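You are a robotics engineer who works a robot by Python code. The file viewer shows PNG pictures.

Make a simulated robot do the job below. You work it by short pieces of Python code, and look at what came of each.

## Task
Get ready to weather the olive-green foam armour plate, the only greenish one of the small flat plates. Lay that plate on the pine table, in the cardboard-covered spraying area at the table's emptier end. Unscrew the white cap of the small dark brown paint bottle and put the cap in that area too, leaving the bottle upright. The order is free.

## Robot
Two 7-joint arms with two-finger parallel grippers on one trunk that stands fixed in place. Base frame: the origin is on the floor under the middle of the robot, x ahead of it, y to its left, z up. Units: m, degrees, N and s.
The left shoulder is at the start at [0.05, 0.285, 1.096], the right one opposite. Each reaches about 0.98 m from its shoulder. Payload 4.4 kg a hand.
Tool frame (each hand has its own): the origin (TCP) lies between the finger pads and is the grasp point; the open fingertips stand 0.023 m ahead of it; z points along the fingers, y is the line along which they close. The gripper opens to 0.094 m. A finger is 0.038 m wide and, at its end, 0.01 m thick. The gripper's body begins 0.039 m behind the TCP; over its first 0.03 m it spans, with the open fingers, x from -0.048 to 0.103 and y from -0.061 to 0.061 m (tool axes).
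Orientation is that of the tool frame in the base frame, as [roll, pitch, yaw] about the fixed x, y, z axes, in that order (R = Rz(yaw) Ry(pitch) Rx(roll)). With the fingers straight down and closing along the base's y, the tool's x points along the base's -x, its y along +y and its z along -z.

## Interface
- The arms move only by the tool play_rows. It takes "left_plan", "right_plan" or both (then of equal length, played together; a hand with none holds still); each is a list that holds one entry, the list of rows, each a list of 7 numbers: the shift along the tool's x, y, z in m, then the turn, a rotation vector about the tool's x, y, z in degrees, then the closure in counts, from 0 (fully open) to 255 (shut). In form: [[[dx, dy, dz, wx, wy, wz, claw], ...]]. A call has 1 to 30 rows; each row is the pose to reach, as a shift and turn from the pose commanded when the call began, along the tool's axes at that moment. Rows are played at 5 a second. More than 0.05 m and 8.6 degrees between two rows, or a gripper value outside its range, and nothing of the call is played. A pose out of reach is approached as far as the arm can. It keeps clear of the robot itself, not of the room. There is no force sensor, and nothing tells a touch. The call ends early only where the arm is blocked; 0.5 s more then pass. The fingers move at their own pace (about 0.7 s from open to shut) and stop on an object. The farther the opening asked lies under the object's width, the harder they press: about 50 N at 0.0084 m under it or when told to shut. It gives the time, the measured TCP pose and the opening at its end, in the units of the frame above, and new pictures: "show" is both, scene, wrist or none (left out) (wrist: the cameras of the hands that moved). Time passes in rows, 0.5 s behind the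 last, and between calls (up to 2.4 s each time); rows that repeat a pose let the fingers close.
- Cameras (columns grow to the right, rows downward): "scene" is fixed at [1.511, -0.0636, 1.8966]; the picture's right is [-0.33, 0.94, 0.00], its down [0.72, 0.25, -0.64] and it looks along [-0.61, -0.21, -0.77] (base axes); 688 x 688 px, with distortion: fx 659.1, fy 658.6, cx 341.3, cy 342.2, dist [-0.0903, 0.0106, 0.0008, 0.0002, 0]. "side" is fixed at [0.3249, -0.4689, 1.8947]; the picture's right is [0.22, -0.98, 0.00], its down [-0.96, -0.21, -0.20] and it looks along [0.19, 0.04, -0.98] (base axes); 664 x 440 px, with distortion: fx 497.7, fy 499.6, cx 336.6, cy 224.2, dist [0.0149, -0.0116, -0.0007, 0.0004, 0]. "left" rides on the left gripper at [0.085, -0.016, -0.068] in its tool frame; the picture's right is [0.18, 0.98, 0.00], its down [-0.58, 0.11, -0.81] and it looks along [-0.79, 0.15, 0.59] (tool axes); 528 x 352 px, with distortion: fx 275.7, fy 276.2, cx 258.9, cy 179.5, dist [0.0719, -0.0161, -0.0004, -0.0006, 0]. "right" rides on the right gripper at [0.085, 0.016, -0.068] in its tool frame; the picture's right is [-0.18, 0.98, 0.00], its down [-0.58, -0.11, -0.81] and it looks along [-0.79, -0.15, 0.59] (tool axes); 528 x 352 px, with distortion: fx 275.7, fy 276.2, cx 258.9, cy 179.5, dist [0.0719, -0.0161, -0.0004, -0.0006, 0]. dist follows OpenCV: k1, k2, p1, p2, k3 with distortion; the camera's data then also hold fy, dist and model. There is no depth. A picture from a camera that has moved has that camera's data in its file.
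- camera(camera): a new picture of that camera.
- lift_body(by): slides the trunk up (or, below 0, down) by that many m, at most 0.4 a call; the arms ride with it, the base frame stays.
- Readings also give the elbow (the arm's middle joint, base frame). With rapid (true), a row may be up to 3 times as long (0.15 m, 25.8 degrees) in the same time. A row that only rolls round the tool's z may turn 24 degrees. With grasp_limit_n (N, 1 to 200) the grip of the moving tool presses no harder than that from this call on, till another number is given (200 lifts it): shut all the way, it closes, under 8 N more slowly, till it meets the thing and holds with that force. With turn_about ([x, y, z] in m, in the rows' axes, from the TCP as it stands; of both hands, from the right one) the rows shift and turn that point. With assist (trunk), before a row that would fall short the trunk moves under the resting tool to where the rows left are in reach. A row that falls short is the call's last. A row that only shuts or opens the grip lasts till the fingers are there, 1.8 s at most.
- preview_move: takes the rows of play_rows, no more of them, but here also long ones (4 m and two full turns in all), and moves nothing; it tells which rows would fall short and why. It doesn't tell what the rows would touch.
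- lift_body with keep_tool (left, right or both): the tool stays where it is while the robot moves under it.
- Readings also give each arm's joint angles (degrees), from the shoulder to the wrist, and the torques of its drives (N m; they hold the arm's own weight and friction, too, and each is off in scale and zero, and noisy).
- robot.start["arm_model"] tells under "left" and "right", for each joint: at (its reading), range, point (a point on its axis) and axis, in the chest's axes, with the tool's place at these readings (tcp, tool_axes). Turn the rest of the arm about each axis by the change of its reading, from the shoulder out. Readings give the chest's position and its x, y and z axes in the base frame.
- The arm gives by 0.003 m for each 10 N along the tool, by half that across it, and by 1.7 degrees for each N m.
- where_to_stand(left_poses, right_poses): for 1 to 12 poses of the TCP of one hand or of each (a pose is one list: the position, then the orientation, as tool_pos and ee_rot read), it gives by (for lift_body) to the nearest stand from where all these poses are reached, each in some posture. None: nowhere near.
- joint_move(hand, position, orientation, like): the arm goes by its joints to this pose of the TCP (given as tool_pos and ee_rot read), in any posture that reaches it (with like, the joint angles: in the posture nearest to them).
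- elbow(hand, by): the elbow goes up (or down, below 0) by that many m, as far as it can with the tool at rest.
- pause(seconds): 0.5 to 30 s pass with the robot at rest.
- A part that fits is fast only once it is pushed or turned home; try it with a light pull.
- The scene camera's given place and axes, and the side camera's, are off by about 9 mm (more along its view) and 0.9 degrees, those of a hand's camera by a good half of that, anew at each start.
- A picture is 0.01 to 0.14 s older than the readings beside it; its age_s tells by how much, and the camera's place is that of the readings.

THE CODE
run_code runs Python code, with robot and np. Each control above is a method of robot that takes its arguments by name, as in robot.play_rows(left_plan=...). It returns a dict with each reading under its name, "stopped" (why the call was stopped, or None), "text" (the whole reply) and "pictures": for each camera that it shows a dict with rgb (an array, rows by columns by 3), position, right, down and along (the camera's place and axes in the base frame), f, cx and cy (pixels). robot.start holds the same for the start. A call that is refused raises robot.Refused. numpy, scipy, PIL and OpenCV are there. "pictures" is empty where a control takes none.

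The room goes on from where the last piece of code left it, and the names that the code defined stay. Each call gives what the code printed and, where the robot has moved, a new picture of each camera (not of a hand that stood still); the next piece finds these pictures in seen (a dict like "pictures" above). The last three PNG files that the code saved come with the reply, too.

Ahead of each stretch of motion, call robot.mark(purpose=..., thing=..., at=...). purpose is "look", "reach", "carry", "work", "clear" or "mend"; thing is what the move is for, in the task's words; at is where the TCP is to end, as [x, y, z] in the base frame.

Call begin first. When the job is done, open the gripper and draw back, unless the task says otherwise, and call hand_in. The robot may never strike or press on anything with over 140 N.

Request:
begin()

```text
The code runs in /workdir/runs/start0.
t: 0.0
left_tool_pos: [0.5882, -0.0953, 1.1403]
left_ee_rot: [-179.9, 0.1, 180.0]
left_width: 0.0941
left_joint angles: [102.8, 0.3, -78.0, 71.3, -81.4, 105.3, -106.5]
left_joint torques: [24.09, 2.3, 11.47, -0.57, 0.2, -0.01, -0.14]
left_elbow: [0.4566, 0.2708, 1.1925]
right_tool_pos: [0.4027, -0.43, 1.1333]
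right_ee_rot: [180.0, 0.0, 180.0]
right_width: 0.094
right_joint angles: [98.4, 77.7, -66.7, 122.3, 109.7, -115.2, 49.5]
right_joint torques: [13.17, -2.88, 8.27, -2.64, 0.05, -0.04, -0.01]
right_elbow: [0.1556, -0.6919, 1.1187]
trunk travel left (down, up): [-0.175, 0.388]
chest position: [0.0001, 0.0001, 1.0959]
chest axes: [[1.0, 0.0, 0.0], [0.0, 1.0, 0.0], [0.0, 0.0, 1.0]]
at 0 s; pictures: scene, right, left, side
```

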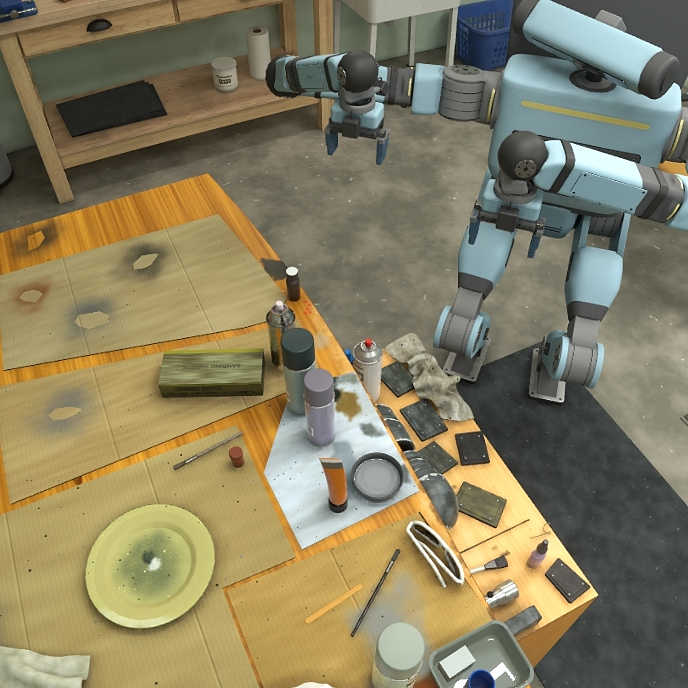

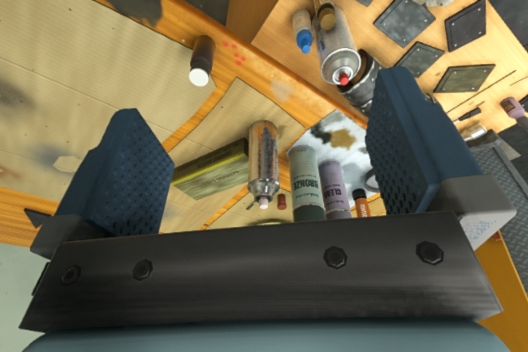

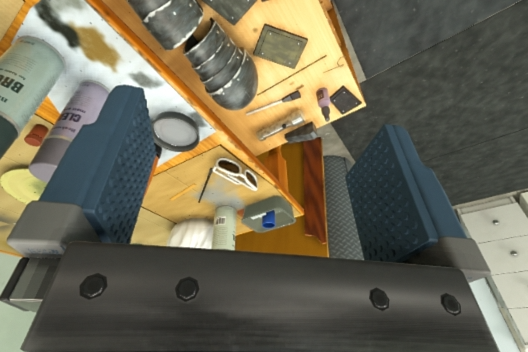

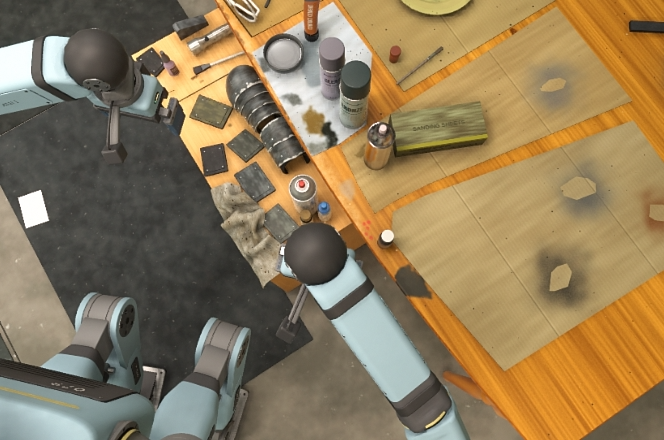

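```python
import numpy as np, cv2
from PIL import Image
S=robot.start
print(S.keys())
print(S['arm_model'])
for k,p in S['pictures'].items():
    print(k,{a:(b if a!='rgb' else b.shape) for a,b in p.items()})
def crop(p,box,s,name):
    im=Image.fromarray(p['rgb']).crop(box)
    im=im.resize((int(im.width*s),int(im.height*s)),Image.LANCZOS); im.save(name)
P0=S['pictures']
crop(P0['scene'],(240,230,620,640),2.6,'a.png')
crop(P0['side'],(120,0,460,320),3,'b.png')
crop(P0['right'],(130,0,528,240),2.6,'c.png')
```

```text
dict_keys(['stopped', 'text', 't', 'left_tool_pos', 'left_ee_rot', 'left_width', 'left_joint angles', 'left_joint torques', 'left_elbow', 'right_tool_pos', 'right_ee_rot', 'right_width', 'right_joint angles', 'right_joint torques', 'right_elbow', 'trunk travel left (down, up)', 'chest position', 'chest axes', 'pictures', 'arm_model'])
{'left': {'at': [102.77, 0.32, -78.03, 71.32, -81.41, 105.27, -106.49], 'range': [[-66.0, 170.0], [-23.0, 147.0], [-147.0, 147.0], [2.0, 144.0], [-164.0, 164.0], [-115.0, 115.0], [-172.0, 172.0]], 'point': [[0.05, 0.2094, 0.0], [0.05, 0.285, 0.0], [0.1729, 0.2857, 0.0279], [0.4588, 0.2678, 0.0969], [0.5126, 0.1558, 0.1335], [0.5871, -0.0958, 0.2052], [0.5871, -0.0958, 0.1502]], 'axis': [[0.0, -1.0, 0.0], [-0.221, 0.0, 0.9753], [-0.9752, -0.0056, -0.221], [0.2174, -0.2073, -0.9538], [-0.2739, 0.9249, -0.2635], [0.9588, 0.284, 0.0001], [-0.0001, 0.0, 1.0]], 'slides': [False, False, False, False, False, False, False], 'tcp': [0.5871, -0.0958, 0.0432], 'tool_axes': [[-1.0, -0.0002, -0.0001], [-0.0002, 1.0, 0.0], [0.0001, 0.0, -1.0]]}, 'right': {'at': [98.41, 77.65, -66.68, 122.31, 109.75, -115.16, 49.48], 'range': [[-66.0, 170.0], [-23.0, 147.0], [-147.0, 147.0], [2.0, 144.0], [-164.0, 164.0], [-115.0, 115.0], [-172.0, 172.0]], 'point':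 [[0.05, -0.2094, 0.0], [0.05, -0.285, 0.0], [0.0767, -0.4081, 0.0039], [0.1555, -0.6914, 0.0236], [0.2432, -0.6177, 0.0841], [0.4031, -0.4305, 0.1998], [0.4031, -0.4305, 0.1448]], 'axis': [[0.0, -1.0, 0.0], [0.1463, 0.0, -0.9892], [0.2116, -0.9769, 0.0313], [-0.5169, -0.0847, 0.8518], [0.588, 0.6881, 0.4252], [0.7602, -0.6497, 0.0001], [0.0, -0.0001, -1.0]], 'slides': [False, False, False, False, False, False, False], 'tcp': [0.4031, -0.4305, 0.0378], 'tool_axes': [[-1.0, 0.0, 0.0], [0.0, 1.0, -0.0001], [0.0, -0.0001, -1.0]]}}
scene {'position': array([ 1.511 , -0.0636,  1.8966]), 'right': array([-0.33 ,  0.944,  0.   ]), 'down': array([ 0.7229,  0.2527, -0.6431]), 'along': array([-0.6071, -0.2122, -0.7658]), 'f': 659.1, 'cx': 341.3, 'cy': 342.2, 'fy': 658.6, 'dist': array([-0.0903,  0.0106,  0.0008,  0.0002,  0.    ]), 'model': 'radial', 'age_s': 0.111, 'rgb': (688, 688, 3)}
right {'position': array([ 0.3167, -0.416 ,  1.2026]), 'right': array([0.1832, 0.9831, 0.001 ]), 'down': array([ 0.5814, -0.1093,  0.8062]), 'along': array([ 0.7927, -0.1471, -0.5916]), 'f': 275.7, 'cx': 258.9, 'cy': 179.5, 'fy': 276.2, 'dist': array([ 0.0719, -0.0161, -0.0004, -0.0006,  0.    ]), 'model': 'radial', 'age_s': 0.12, 'rgb': (352, 528, 3)}
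left {'position': array([ 0.5011, -0.1117,  1.2058]), 'right': array([-0.1844,  0.9829, -0.0018]), 'down': array([0.5805, 0.1104, 0.8068]), 'along': array([ 0.7931,  0.1477, -0.5909]), 'f': 275.7, 'cx': 258.9, 'cy': 179.5, 'fy': 276.2, 'dist': array([ 0.0719, -0.0161, -0.0004, -0.0006,  0.    ]), 'model': 'radial', 'age_s': 0.108, 'rgb': (352, 528, 3)}
side {'position': array([ 0.3249, -0.4689,  1.8947]), 'right': array([ 0.2183, -0.9759,  0.    ]), 'down': array([-0.9563, -0.2139, -0.1993]), 'along': array([ 0.1945,  0.0435, -0.9799]), 'f': 497.7, 'cx': 336.6, 'cy': 224.2, 'fy': 499.6, 'dist': array([ 0.0149, -0.0116, -0.0007,  0.0004,  0.    ]), 'model': 'radial', 'age_s': 0.101, 'rgb': (440, 664, 3)}
at 0 s; pictures: a.png, b.png, c.png
```

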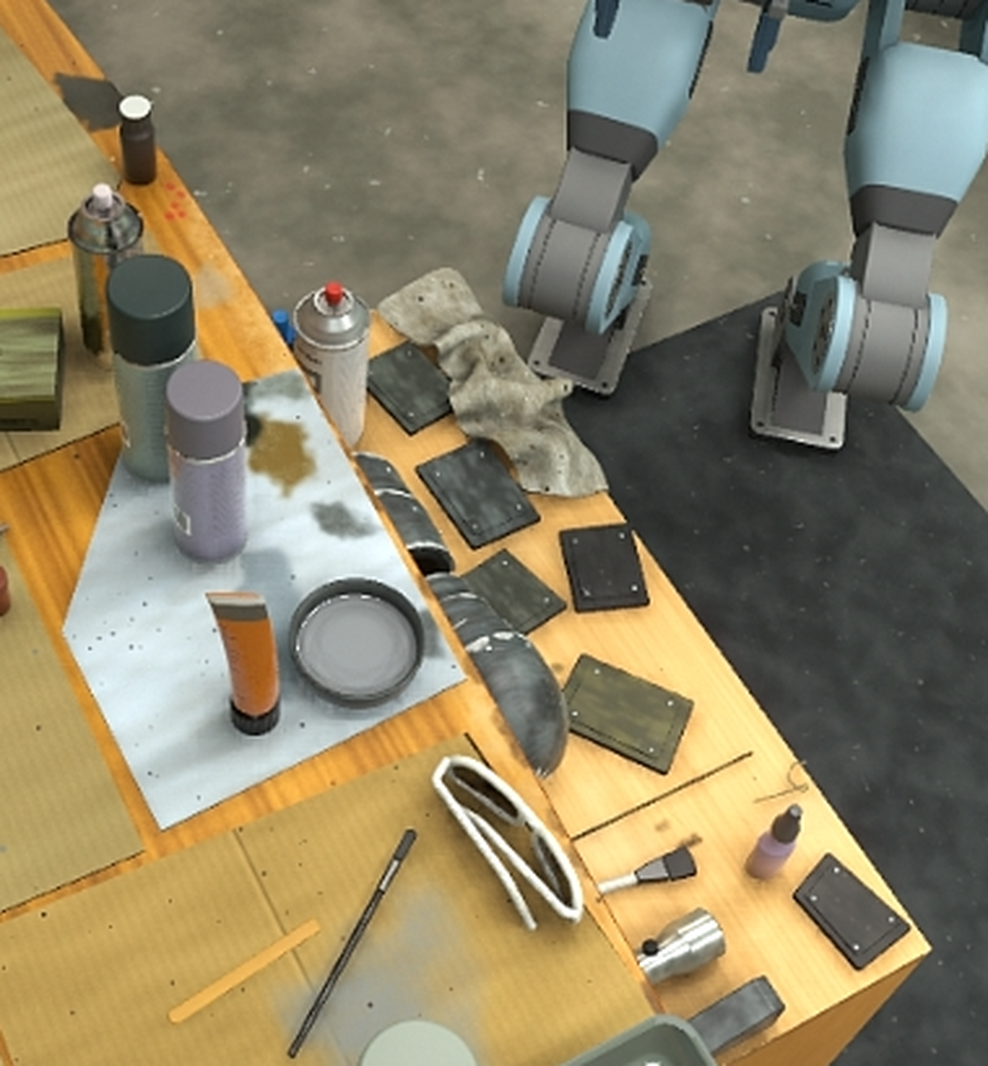

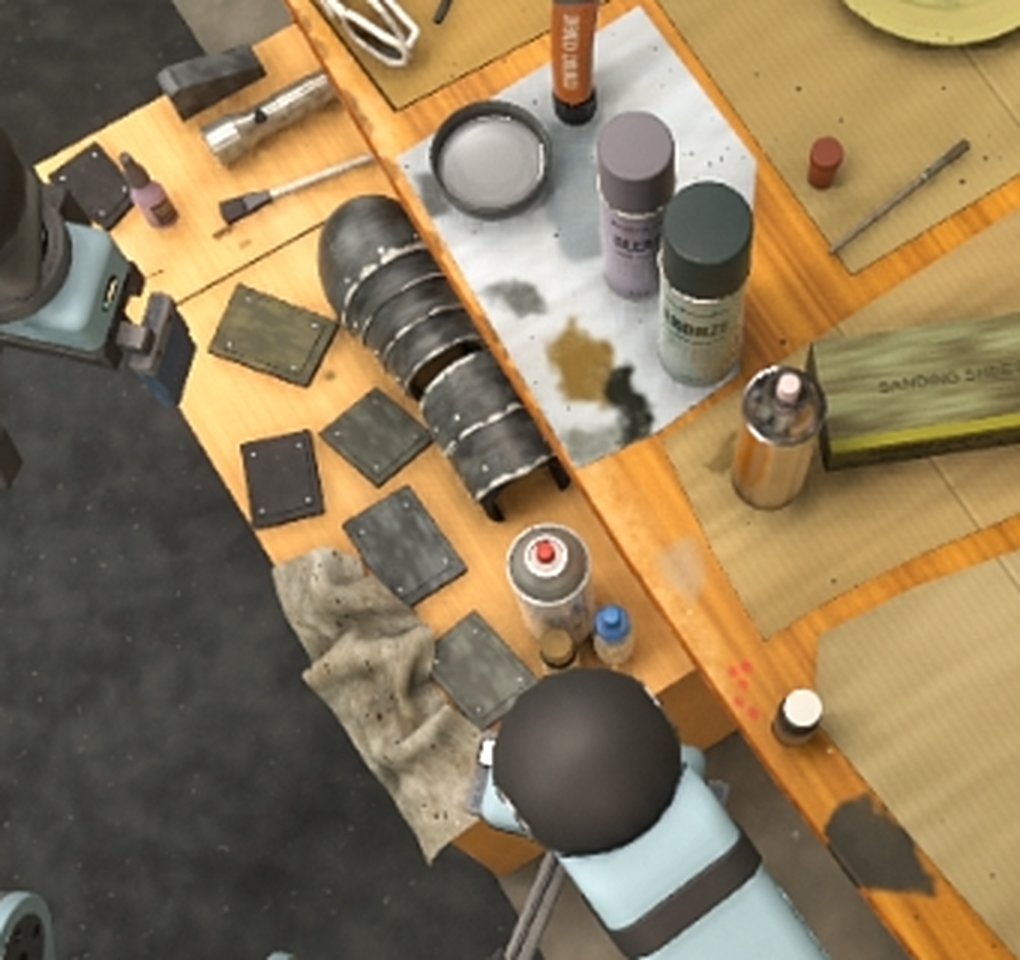

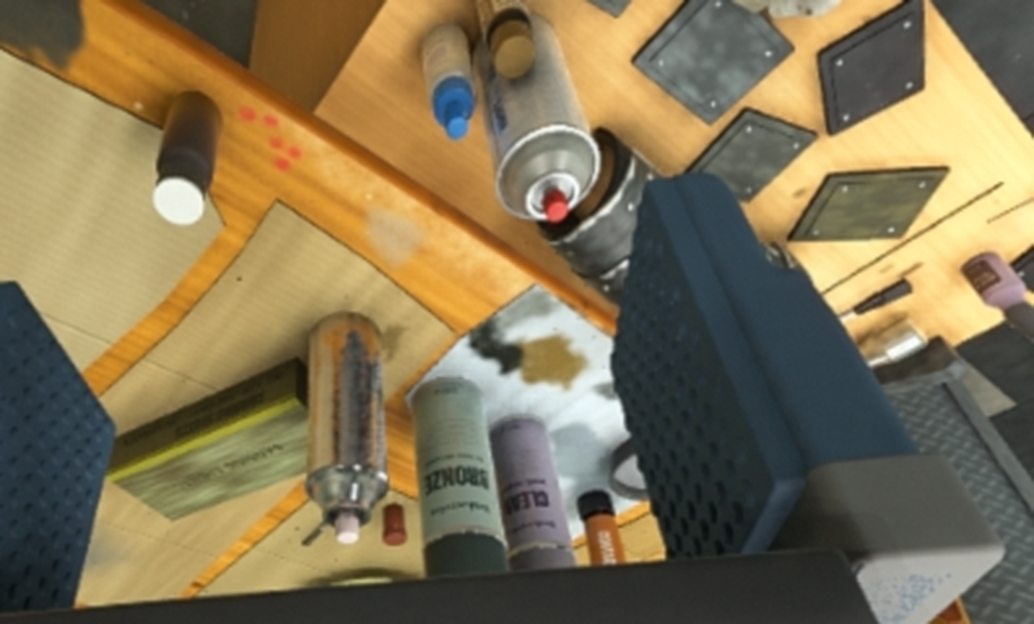

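```python
def K(p): return np.array([[p['f'],0,p['cx']],[0,p.get('fy',p['f']),p['cy']],[0,0,1.]])
def Rm(p): return np.array([p['right'],p['down'],p['along']],float)
def ray(p,uv):
    n=cv2.undistortPoints(np.array([[uv]],float),K(p),np.array(p['dist'],float))[0,0]
    d=Rm(p).T@np.array([n[0],n[1],1.]); return np.array(p['position'],float),d/np.linalg.norm(d)
def onz(p,uv,z):
    o,d=ray(p,uv); return o+d*(z-o[2])/d[2]
def proj(p,X):
    X=np.atleast_2d(np.array(X,float)); c=(X-p['position'])@Rm(p).T
    return cv2.projectPoints(c,np.zeros(3),np.zeros(3),K(p),np.array(p['dist'],float))[0][:,0]
def tri(obs):
    A=np.zeros((3,3));b=np.zeros(3);rs=[]
    for p,uv in obs:
        o,d=ray(p,uv);M=np.eye(3)-np.outer(d,d);A+=M;b+=M@o;rs.append((o,M))
    X=np.linalg.solve(A,b)
    return X,[round(float(np.linalg.norm(M@(X-o))),4) for o,M in rs]
def gcrop(p,box,s,name=None,step=10,pts=None):
    x0,y0,x1,y1=box
    im=Image.fromarray(p['rgb']).crop(box); im=im.resize((int(im.width*s),int(im.height*s)),Image.BICUBIC)
    a=np.array(im).copy()
    for x in range((x0//step+1)*step,x1,step):
        X=int((x-x0+.5)*s); cv2.line(a,(X,0),(X,8),(255,0,0),1); cv2.putText(a,str(x),(X-12,20),0,.38,(255,0,0),1)
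    for y in range((y0//step+1)*step,y1,step):
        Y=int((y-y0+.5)*s); cv2.line(a,(0,Y),(8,Y),(255,0,0),1); cv2.putText(a,str(y),(10,Y+4),0,.38,(255,0,0),1)
    if pts is not None:
        for u,v in pts: cv2.circle(a,(int((u-x0+.5)*s),int((v-y0+.5)*s)),2,(0,255,255),-1)
    if name: Image.fromarray(a).save(name)
    return a
def grid(ims,name,n=2):
    h=max(i.shape[0] for i in ims);w=max(i.shape[1] for i in ims)
    r=(len(ims)+n-1)//n; a=np.zeros((h*r,w*n,3),np.uint8)
    for k,i in enumerate(ims): a[k//n*h:k//n*h+i.shape[0],k%n*w:k%n*w+i.shape[1]]=i
    Image.fromarray(a).save(name)
grid([gcrop(P0['scene'],(446,470,516,540),8),gcrop(P0['side'],(176,76,246,146),8),gcrop(P0['right'],(428,45,498,115),8),gcrop(P0['left'],(245,10,315,80),8)],'a.png')
grid([gcrop(P0['scene'],(268,255,318,310),10),gcrop(P0['side'],(361,215,411,270),10),gcrop(P0['right'],(176,32,226,92),10)],'b.png',3)
crop(P0['left'],(100,0,400,240),3.4,'c.png')
```

```text
at 0 s; pictures: a.png, b.png, c.png
```

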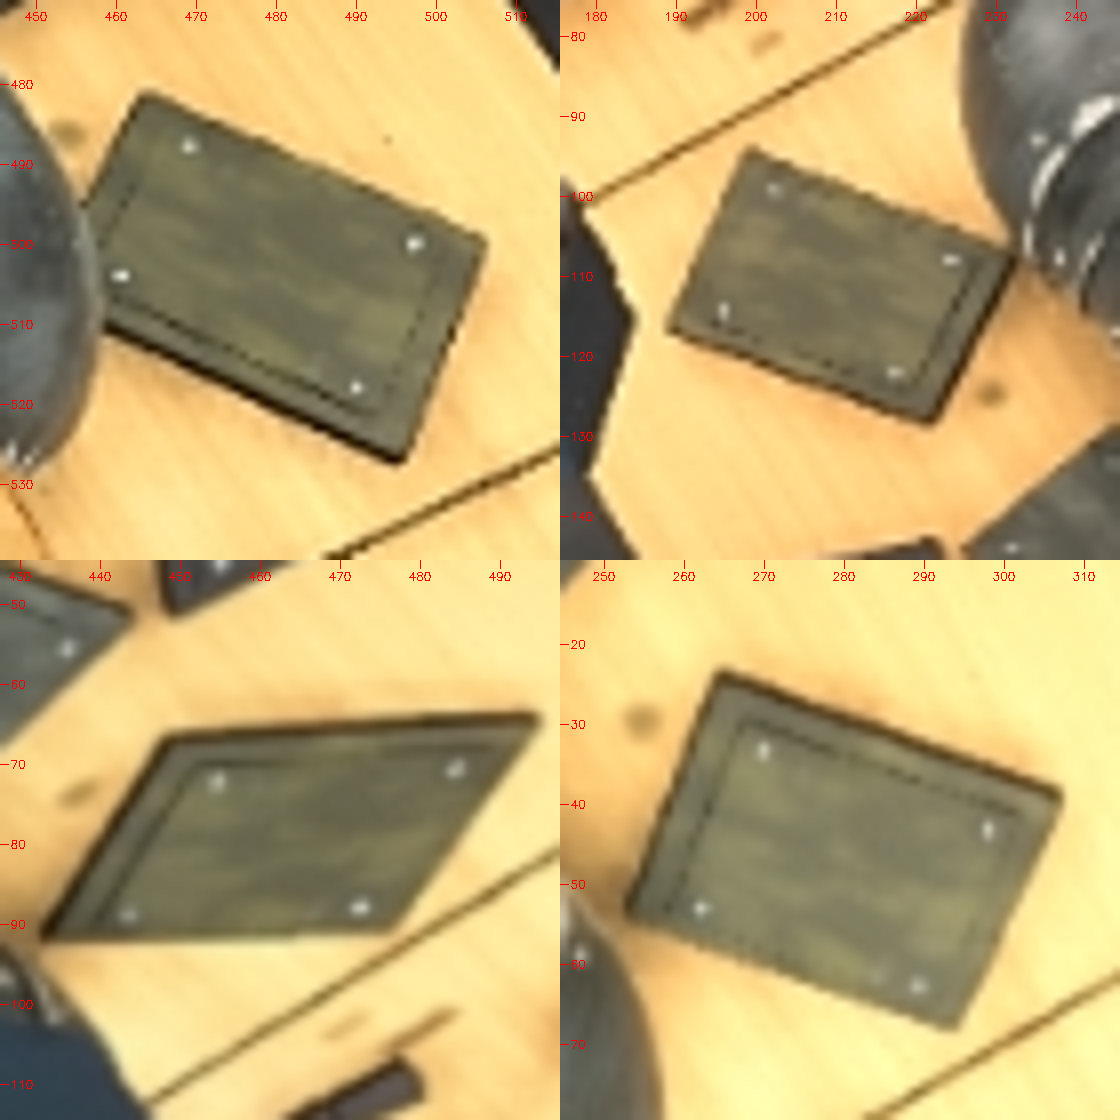

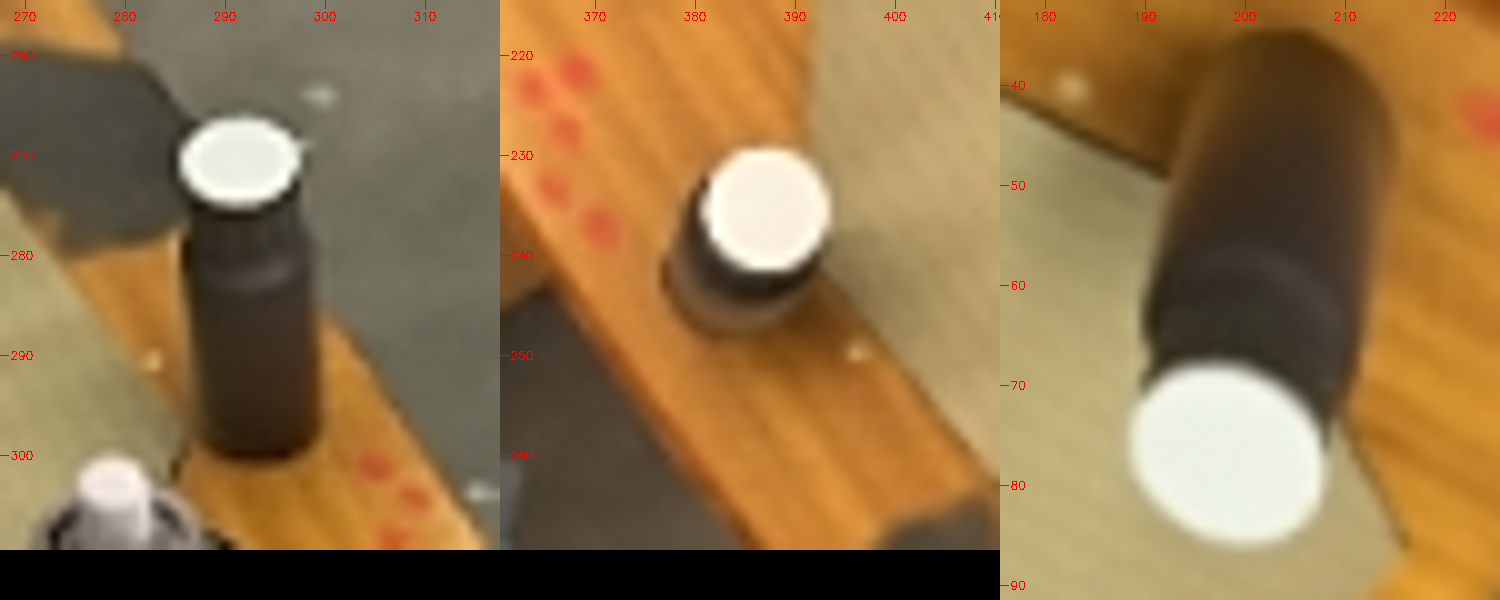

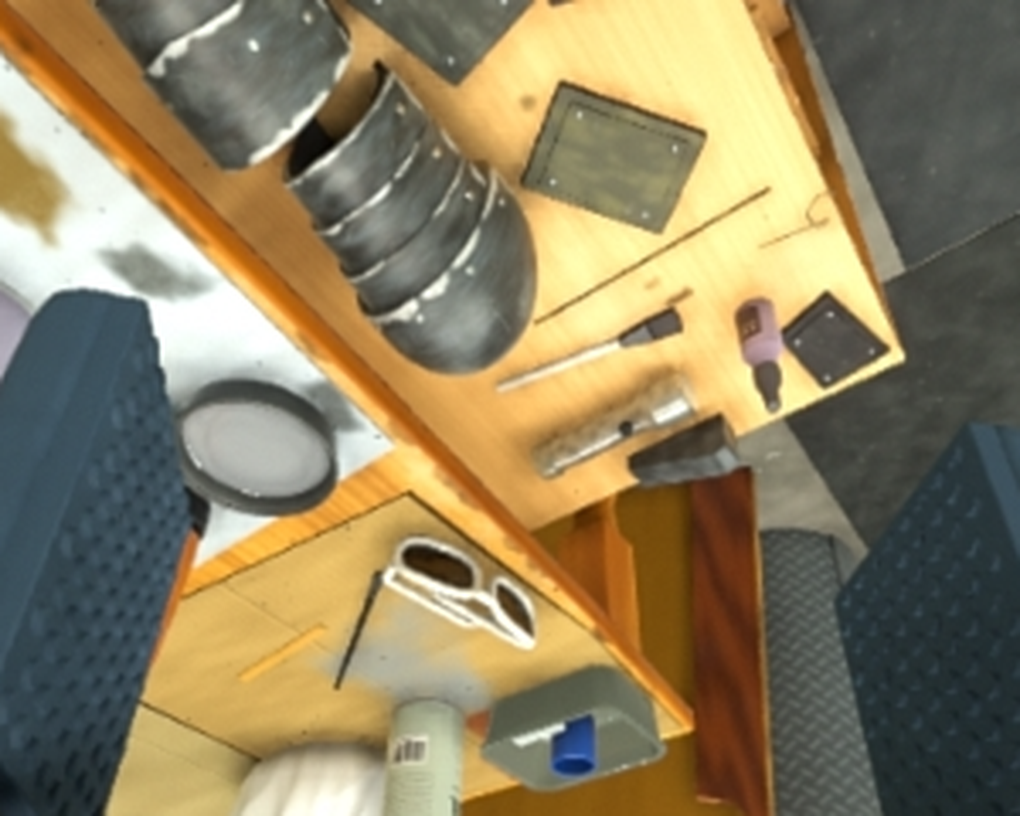

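```python
sc,sd,R0,L0=P0['scene'],P0['side'],P0['right'],P0['left']
F={'A':{'side':(202.3,99.2),'scene':(490,517.8),'left':(289.3,62.8),'right':(472.6,87.8)},
'B':{'side':(224.4,107.9),'scene':(460.7,503.9),'left':(262.2,53),'right':(443.6,88.8)},
'C':{'side':(217.5,122),'scene':(469.2,487.7),'left':(270,33.2),'right':(454.7,72.2)},
'D':{'side':(196,114.2),'scene':(497.3,499.9),'left':(298,43.2),'right':(484.5,70.6)},
'cap':{'side':(387.1,235.4),'scene':(291.5,270.6),'right':(198.3,76.9)},
'speck':{'side':(396.1,249.7),'scene':(282.8,290.6),'right':(182.7,40.2)},
'knot':{'side':(229.2,124.6),'left':(254.7,29.6),'right':(437.2,73.6),'scene':(453.8,486)},
}
for k,v in F.items():
    print(k,*tri([(P0[c],uv) for c,uv in v.items()]))
grid([gcrop(sc,(255,290,385,380),6),gcrop(sd,(285,110,415,240),5),gcrop(R0,(215,25,365,215),4)],'a.png',2)
grid([gcrop(sc,(10,210,200,430),4),gcrop(sd,(490,60,664,310),4)],'b.png',2)
grid([gcrop(sc,(500,510,620,620),6),gcrop(sd,(125,10,245,110),6),gcrop(L0,(280,50,400,160),6)],'c.png',2)
```

```text
A [0.84340235 0.02784029 0.60458242] [0.0022, 0.0069, 0.0046, 0.0048]
B [ 0.83185511 -0.03873064  0.60479271] [0.0021, 0.0073, 0.0045, 0.0053]
C [ 0.78789416 -0.03021309  0.60414951] [0.0017, 0.0077, 0.0047, 0.0047]
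D [0.79732548 0.0340417  0.60409124] [0.0012, 0.0074, 0.0043, 0.0045]
cap [ 0.52655815 -0.53298814  0.86055402] [0.0034, 0.0056, 0.0066]
speck [ 0.51576856 -0.5647054   0.77514602] [0.0034, 0.0054, 0.0065]
knot [ 0.79018975 -0.06261405  0.59632413] [0.003, 0.0049, 0.0057, 0.0074]
at 0 s; pictures: a.png, b.png, c.png
```

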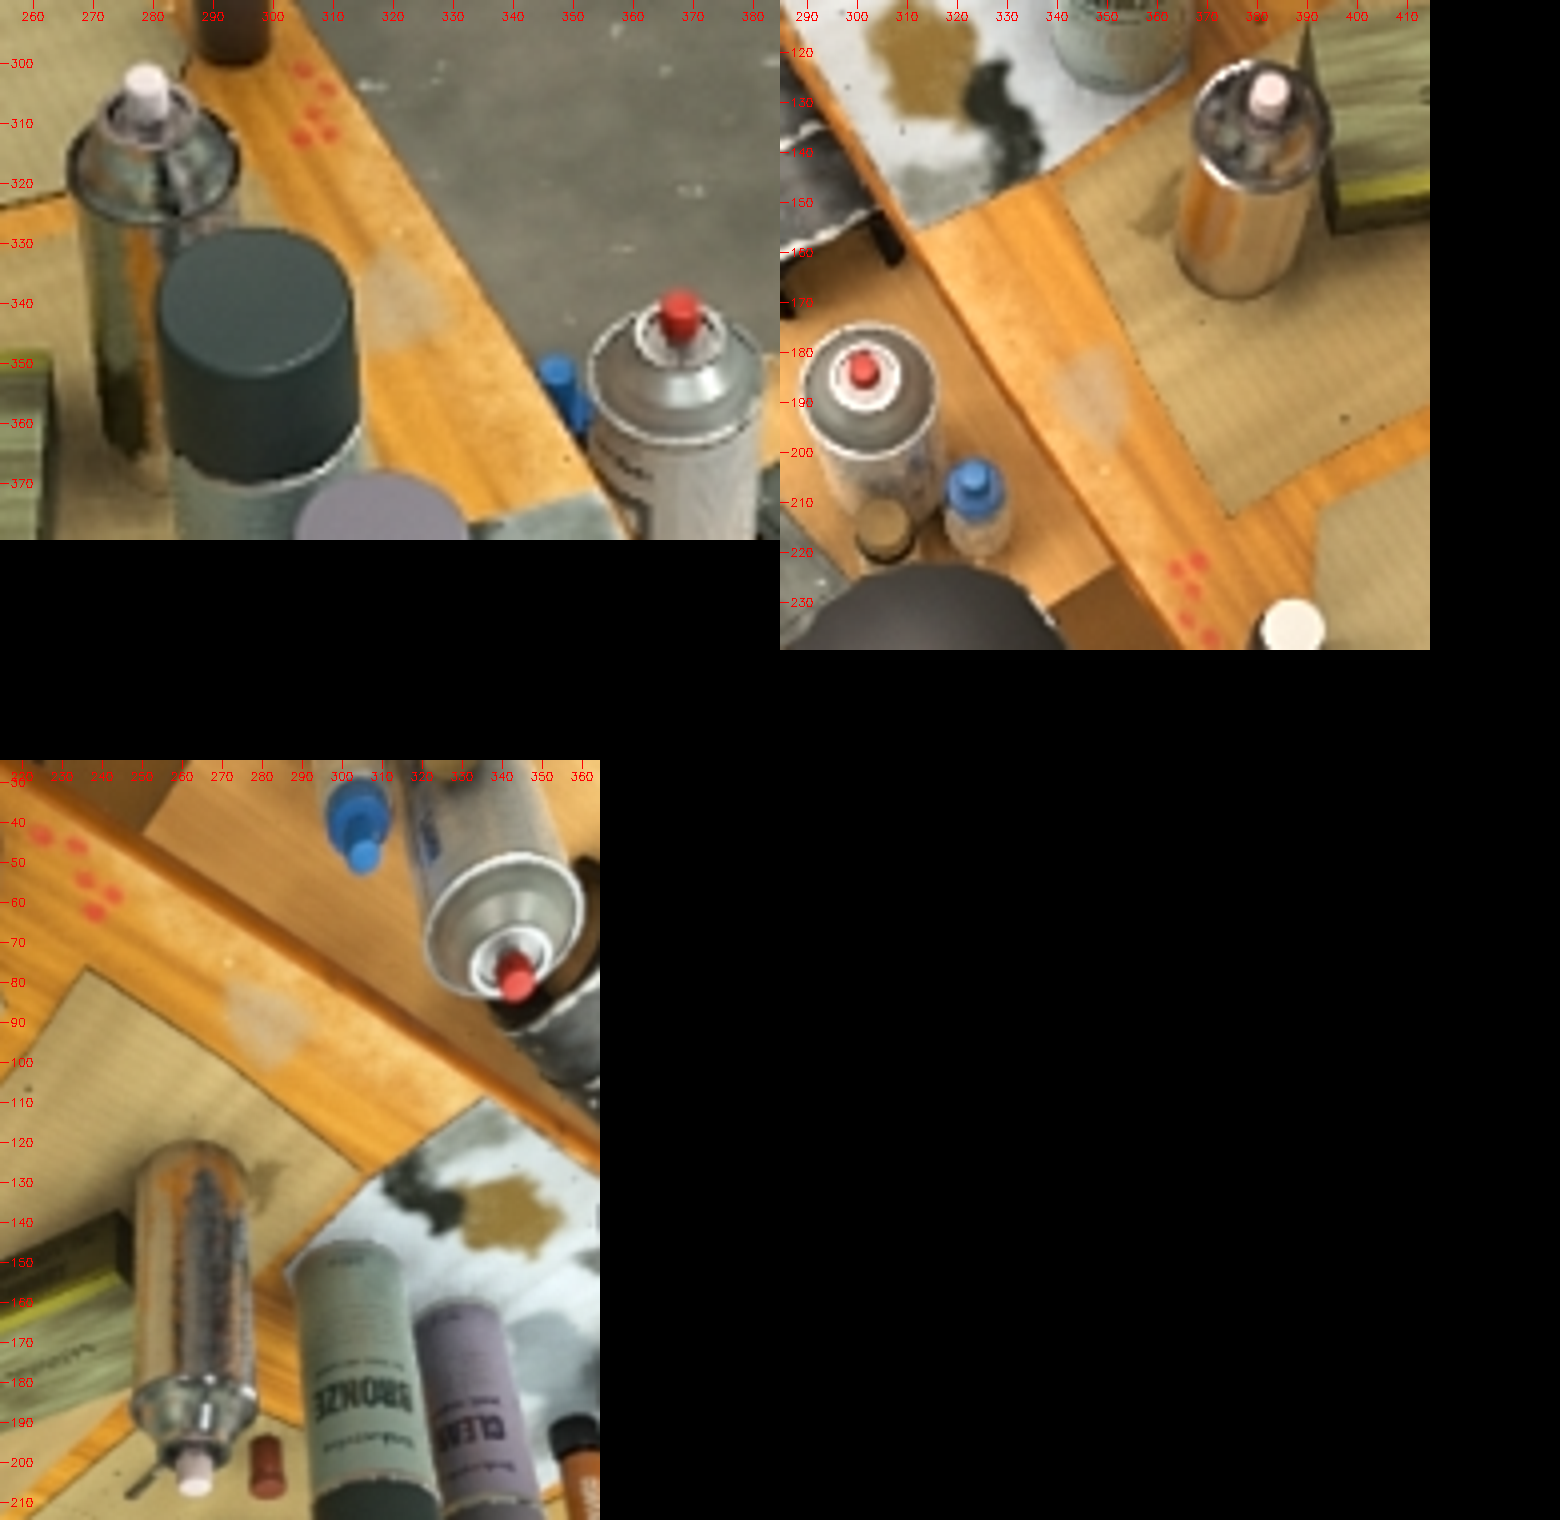

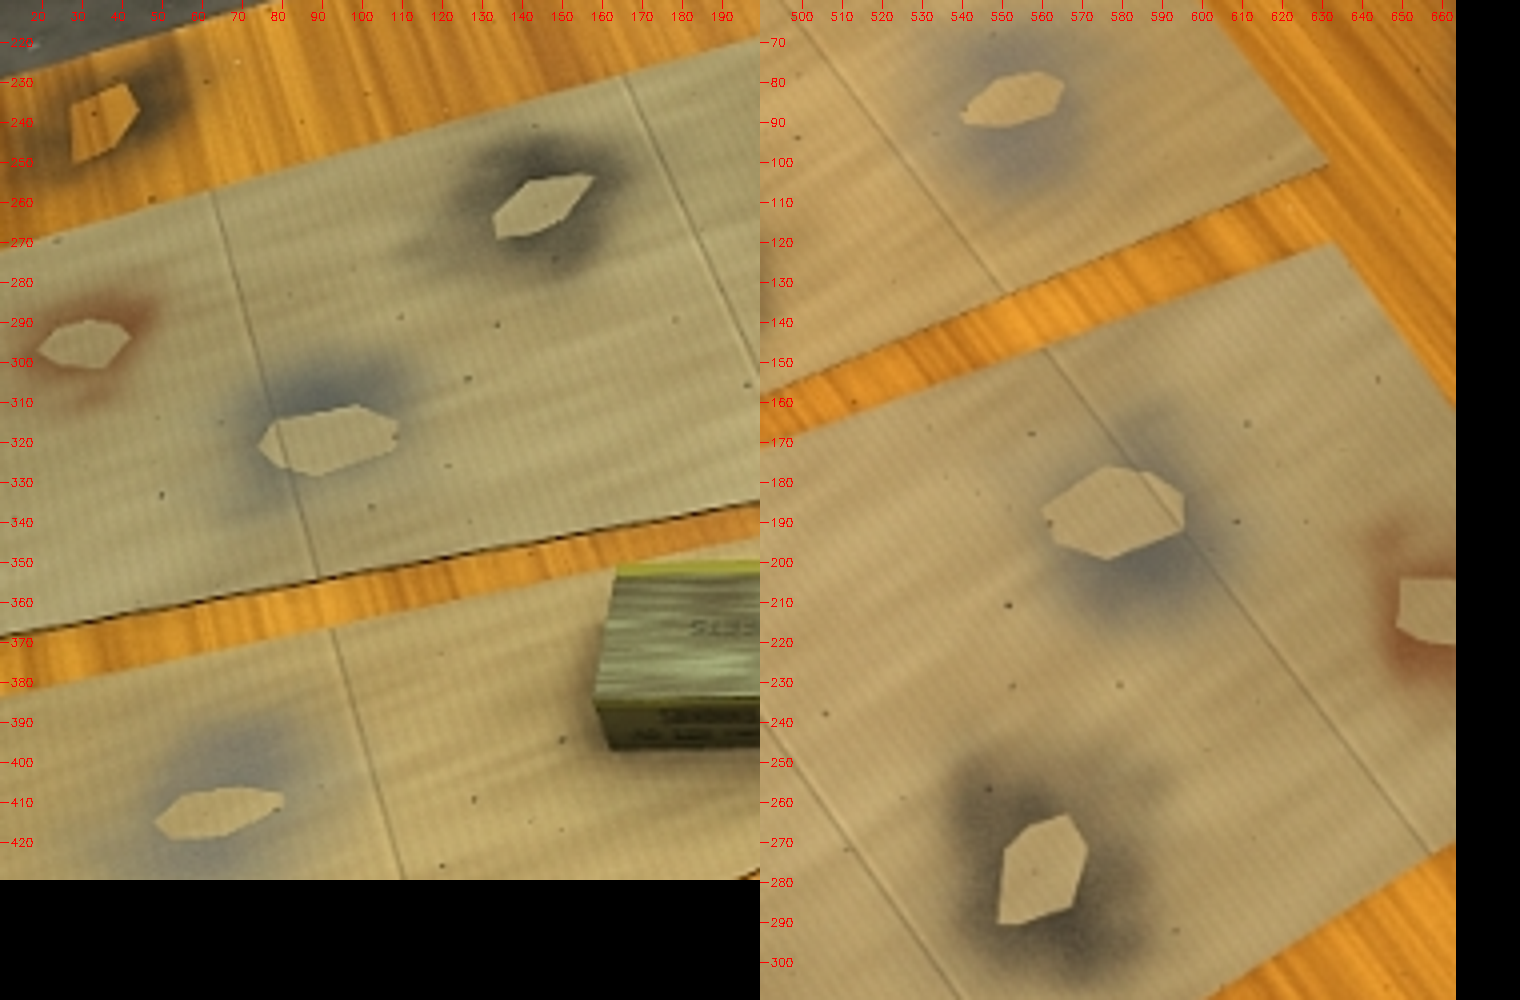

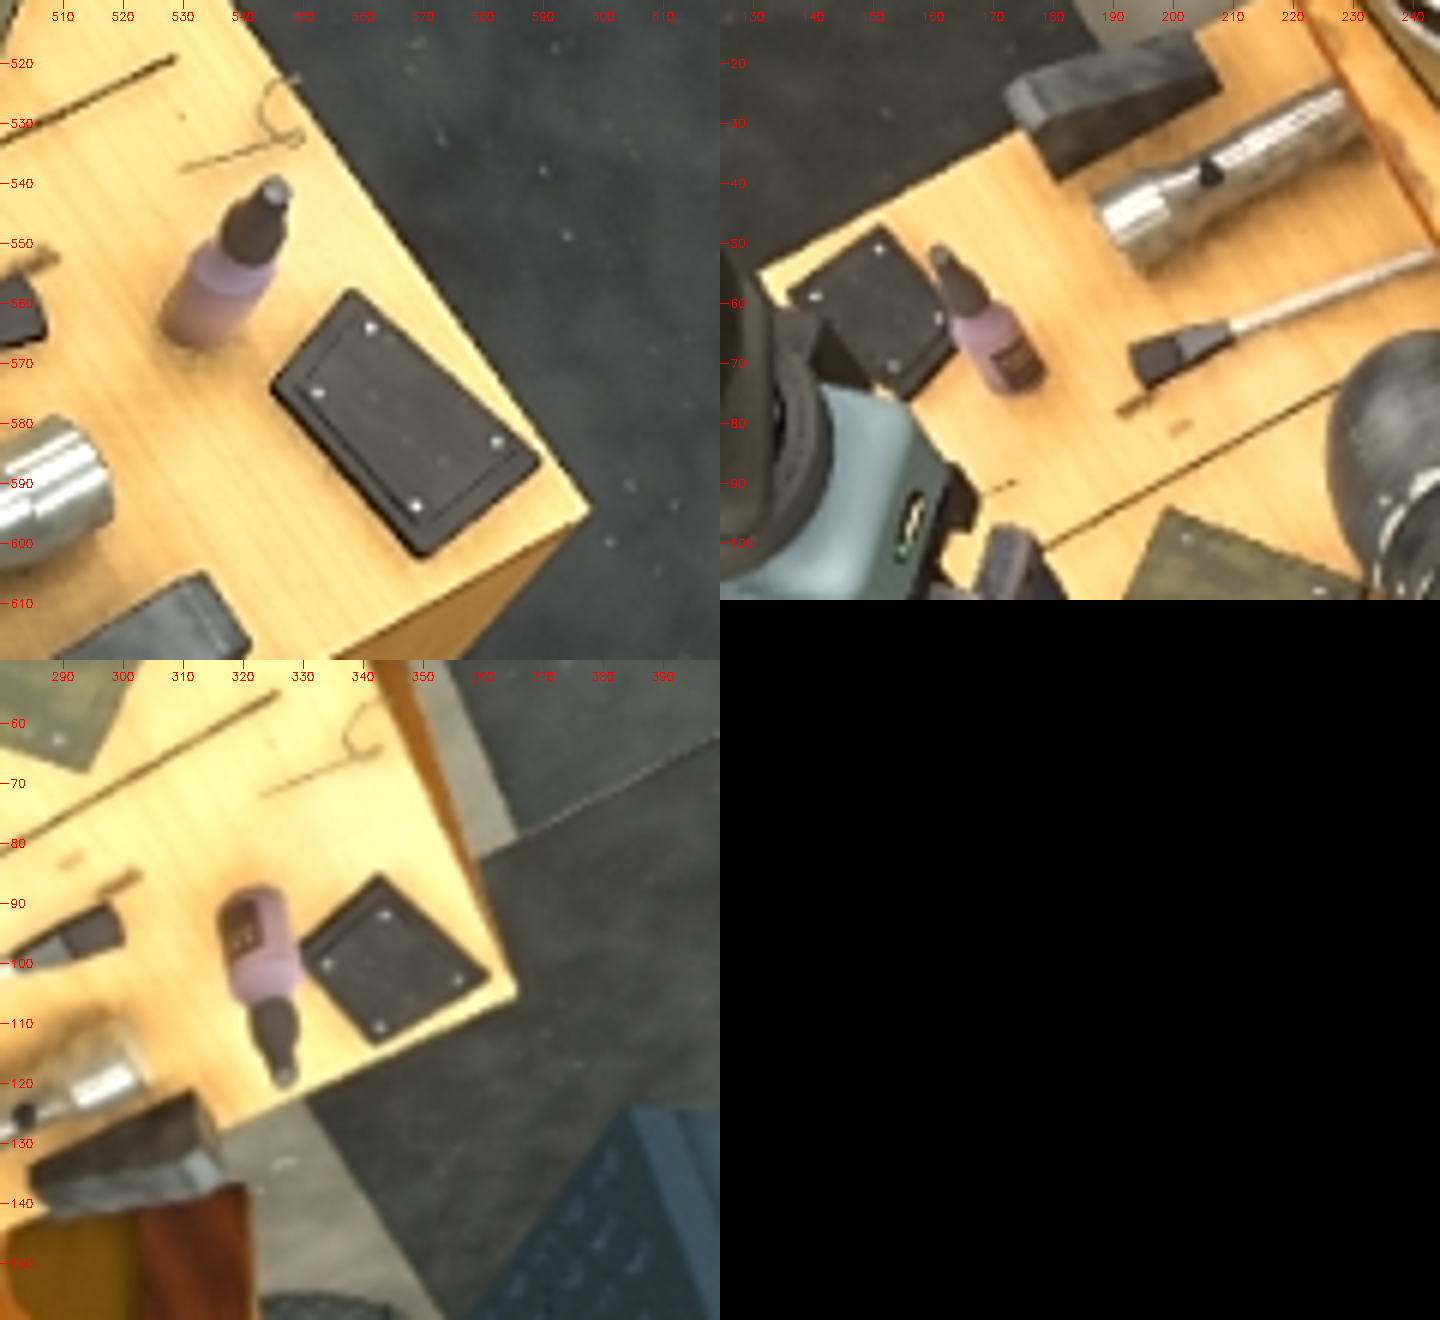

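```python
from scipy.optimize import least_squares
from scipy.spatial.transform import Rotation as Rot
F.update({
'r1':{'scene':(305,301.1),'side':(370.6,237.2),'right':(224.8,43.4)},
'r2':{'scene':(308.9,304.2),'side':(365.9,233.5),'right':(233.6,45.8)},
'r3':{'scene':(306.8,308.4),'side':(367,227.7),'right':(235.9,54.3)},
'r4':{'scene':(309.6,311.8),'side':(363.7,223.3),'right':(242.9,58.3)},
'r5':{'scene':(304.8,312.5),'side':(368.2,221.7),'right':(238,62.6)},
'noz':{'scene':(367.9,340),'side':(301.2,183.5),'right':(343.7,80.7)},
'blue':{'scene':(347.2,350.9),'side':(323.3,204.5),'right':(305.3,48.8)},
'pink':{'scene':(278.7,302.4),'side':(382.6,127.4),'right':(263.1,205.5)},
'd1':{'scene':(133.8,290.6),'side':(551.5,210.8)},
'd2':{'scene':(148.3,274.1),'side':(546.7,256.7)},
'd3':{'scene':(49.9,333.2),'side':(608.7,189.9)},
'd4':{'scene':(158.2,253.4),'side':(549,290.3)},
'd5':{'scene':(48,414.8),'side':(565.5,82)},
'd6':{'scene':(109.9,288.7),'side':(579.4,230.7)},
'k1':{'scene':(561.2,564.1),'side':(149,70.6),'left':(343.6,92)},
'k2':{'scene':(552.4,574.9),'side':(161,62.4),'left':(334.1,100.1)},
'k3':{'scene':(568.9,593.7),'side':(150.9,50.9),'left':(342.9,110.6)},
'k4':{'scene':(582.3,583),'side':(140.3,58.8),'left':(355.9,102.7)},
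'tip':{'scene':(545.4,541.4),'side':(161,52.2),'left':(326.9,118.8)},
})
for k,v in F.items():
    print(k,*tri([(P0[c],uv) for c,uv in v.items()]))
def toolR(rpy): return Rot.from_euler('xyz',rpy,degrees=True).as_matrix()
pts=[]
for h in ('left','right'):
    R=toolR(S[h+'_ee_rot']);t=np.array(S[h+'_tool_pos'])
    for sy in (-1,1):
        for sx in (-.01,.01): pts.append(t+R@[sx,sy*.052,.023])
pts=np.array(pts)
grid([gcrop(sc,(315,105,400,175),8,pts=proj(sc,pts)),gcrop(sc,(460,200,550,270),8,pts=proj(sc,pts)),gcrop(sd,(120,70,200,150),8,pts=proj(sd,pts))],'a.png',2)
```

```text
A [0.84340235 0.02784029 0.60458242] [0.0022, 0.0069, 0.0046, 0.0048]
B [ 0.83185511 -0.03873064  0.60479271] [0.0021, 0.0073, 0.0045, 0.0053]
C [ 0.78789416 -0.03021309  0.60414951] [0.0017, 0.0077, 0.0047, 0.0047]
D [0.79732548 0.0340417  0.60409124] [0.0012, 0.0074, 0.0043, 0.0045]
cap [ 0.52655815 -0.53298814  0.86055402] [0.0034, 0.0056, 0.0066]
speck [ 0.51576856 -0.5647054   0.77514602] [0.0034, 0.0054, 0.0065]
knot [ 0.79018975 -0.06261405  0.59632413] [0.003, 0.0049, 0.0057, 0.0074]
r1 [ 0.53131108 -0.50241471  0.77496303] [0.0058, 0.0034, 0.0068]
r2 [ 0.53747509 -0.49017068  0.77453943] [0.0057, 0.0033, 0.0066]
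r3 [ 0.55135312 -0.49000905  0.7742757 ] [0.0057, 0.0033, 0.0067]
r4 [ 0.55964202 -0.48028123  0.77450204] [0.0061, 0.0033, 0.0069]
r5 [ 0.56539454 -0.48980511  0.77470019] [0.006, 0.0034, 0.007]
noz [ 0.61588062 -0.32124686  0.79594117] [0.006, 0.002, 0.0066]
blue [ 0.59669714 -0.37534435  0.71481856] [0.0063, 0.0031, 0.0071]
pink [ 0.71642005 -0.47606899  0.96241064] [0.0049, 0.0045, 0.0069]
d1 [ 0.66852887 -0.87189154  0.8203948 ] [0.0058, 0.0058]
d2 [ 0.57563239 -0.89417071  0.77979668] [0.0028, 0.0028]
d3 [ 0.78585723 -1.04788481  0.72548021] [0.006, 0.006]
d4 [ 0.50212065 -0.9085783   0.78054867] [0.0032, 0.0032]
d5 [ 1.00846098 -0.88267651  0.77717008] [0.0011, 0.0011]
d6 [ 0.65040975 -0.95774529  0.7801195 ] [0.0031, 0.0031]
k1 [0.8950373  0.19049266 0.6063877 ] [0.002, 0.0075, 0.0094]
k2 [0.92474398 0.17345613 0.6050446 ] [0.0056, 0.0007, 0.0054]
k3 [0.95276646 0.21097195 0.6051429 ] [0.0053, 0.0003, 0.0054]
k4 [0.92280267 0.23366897 0.60465705] [0.0056, 0.0005, 0.0054]
tip [0.90759036 0.13250566 0.70354726] [0.0054, 0.0002, 0.0054]
at 0 s; pictures: a.png
```

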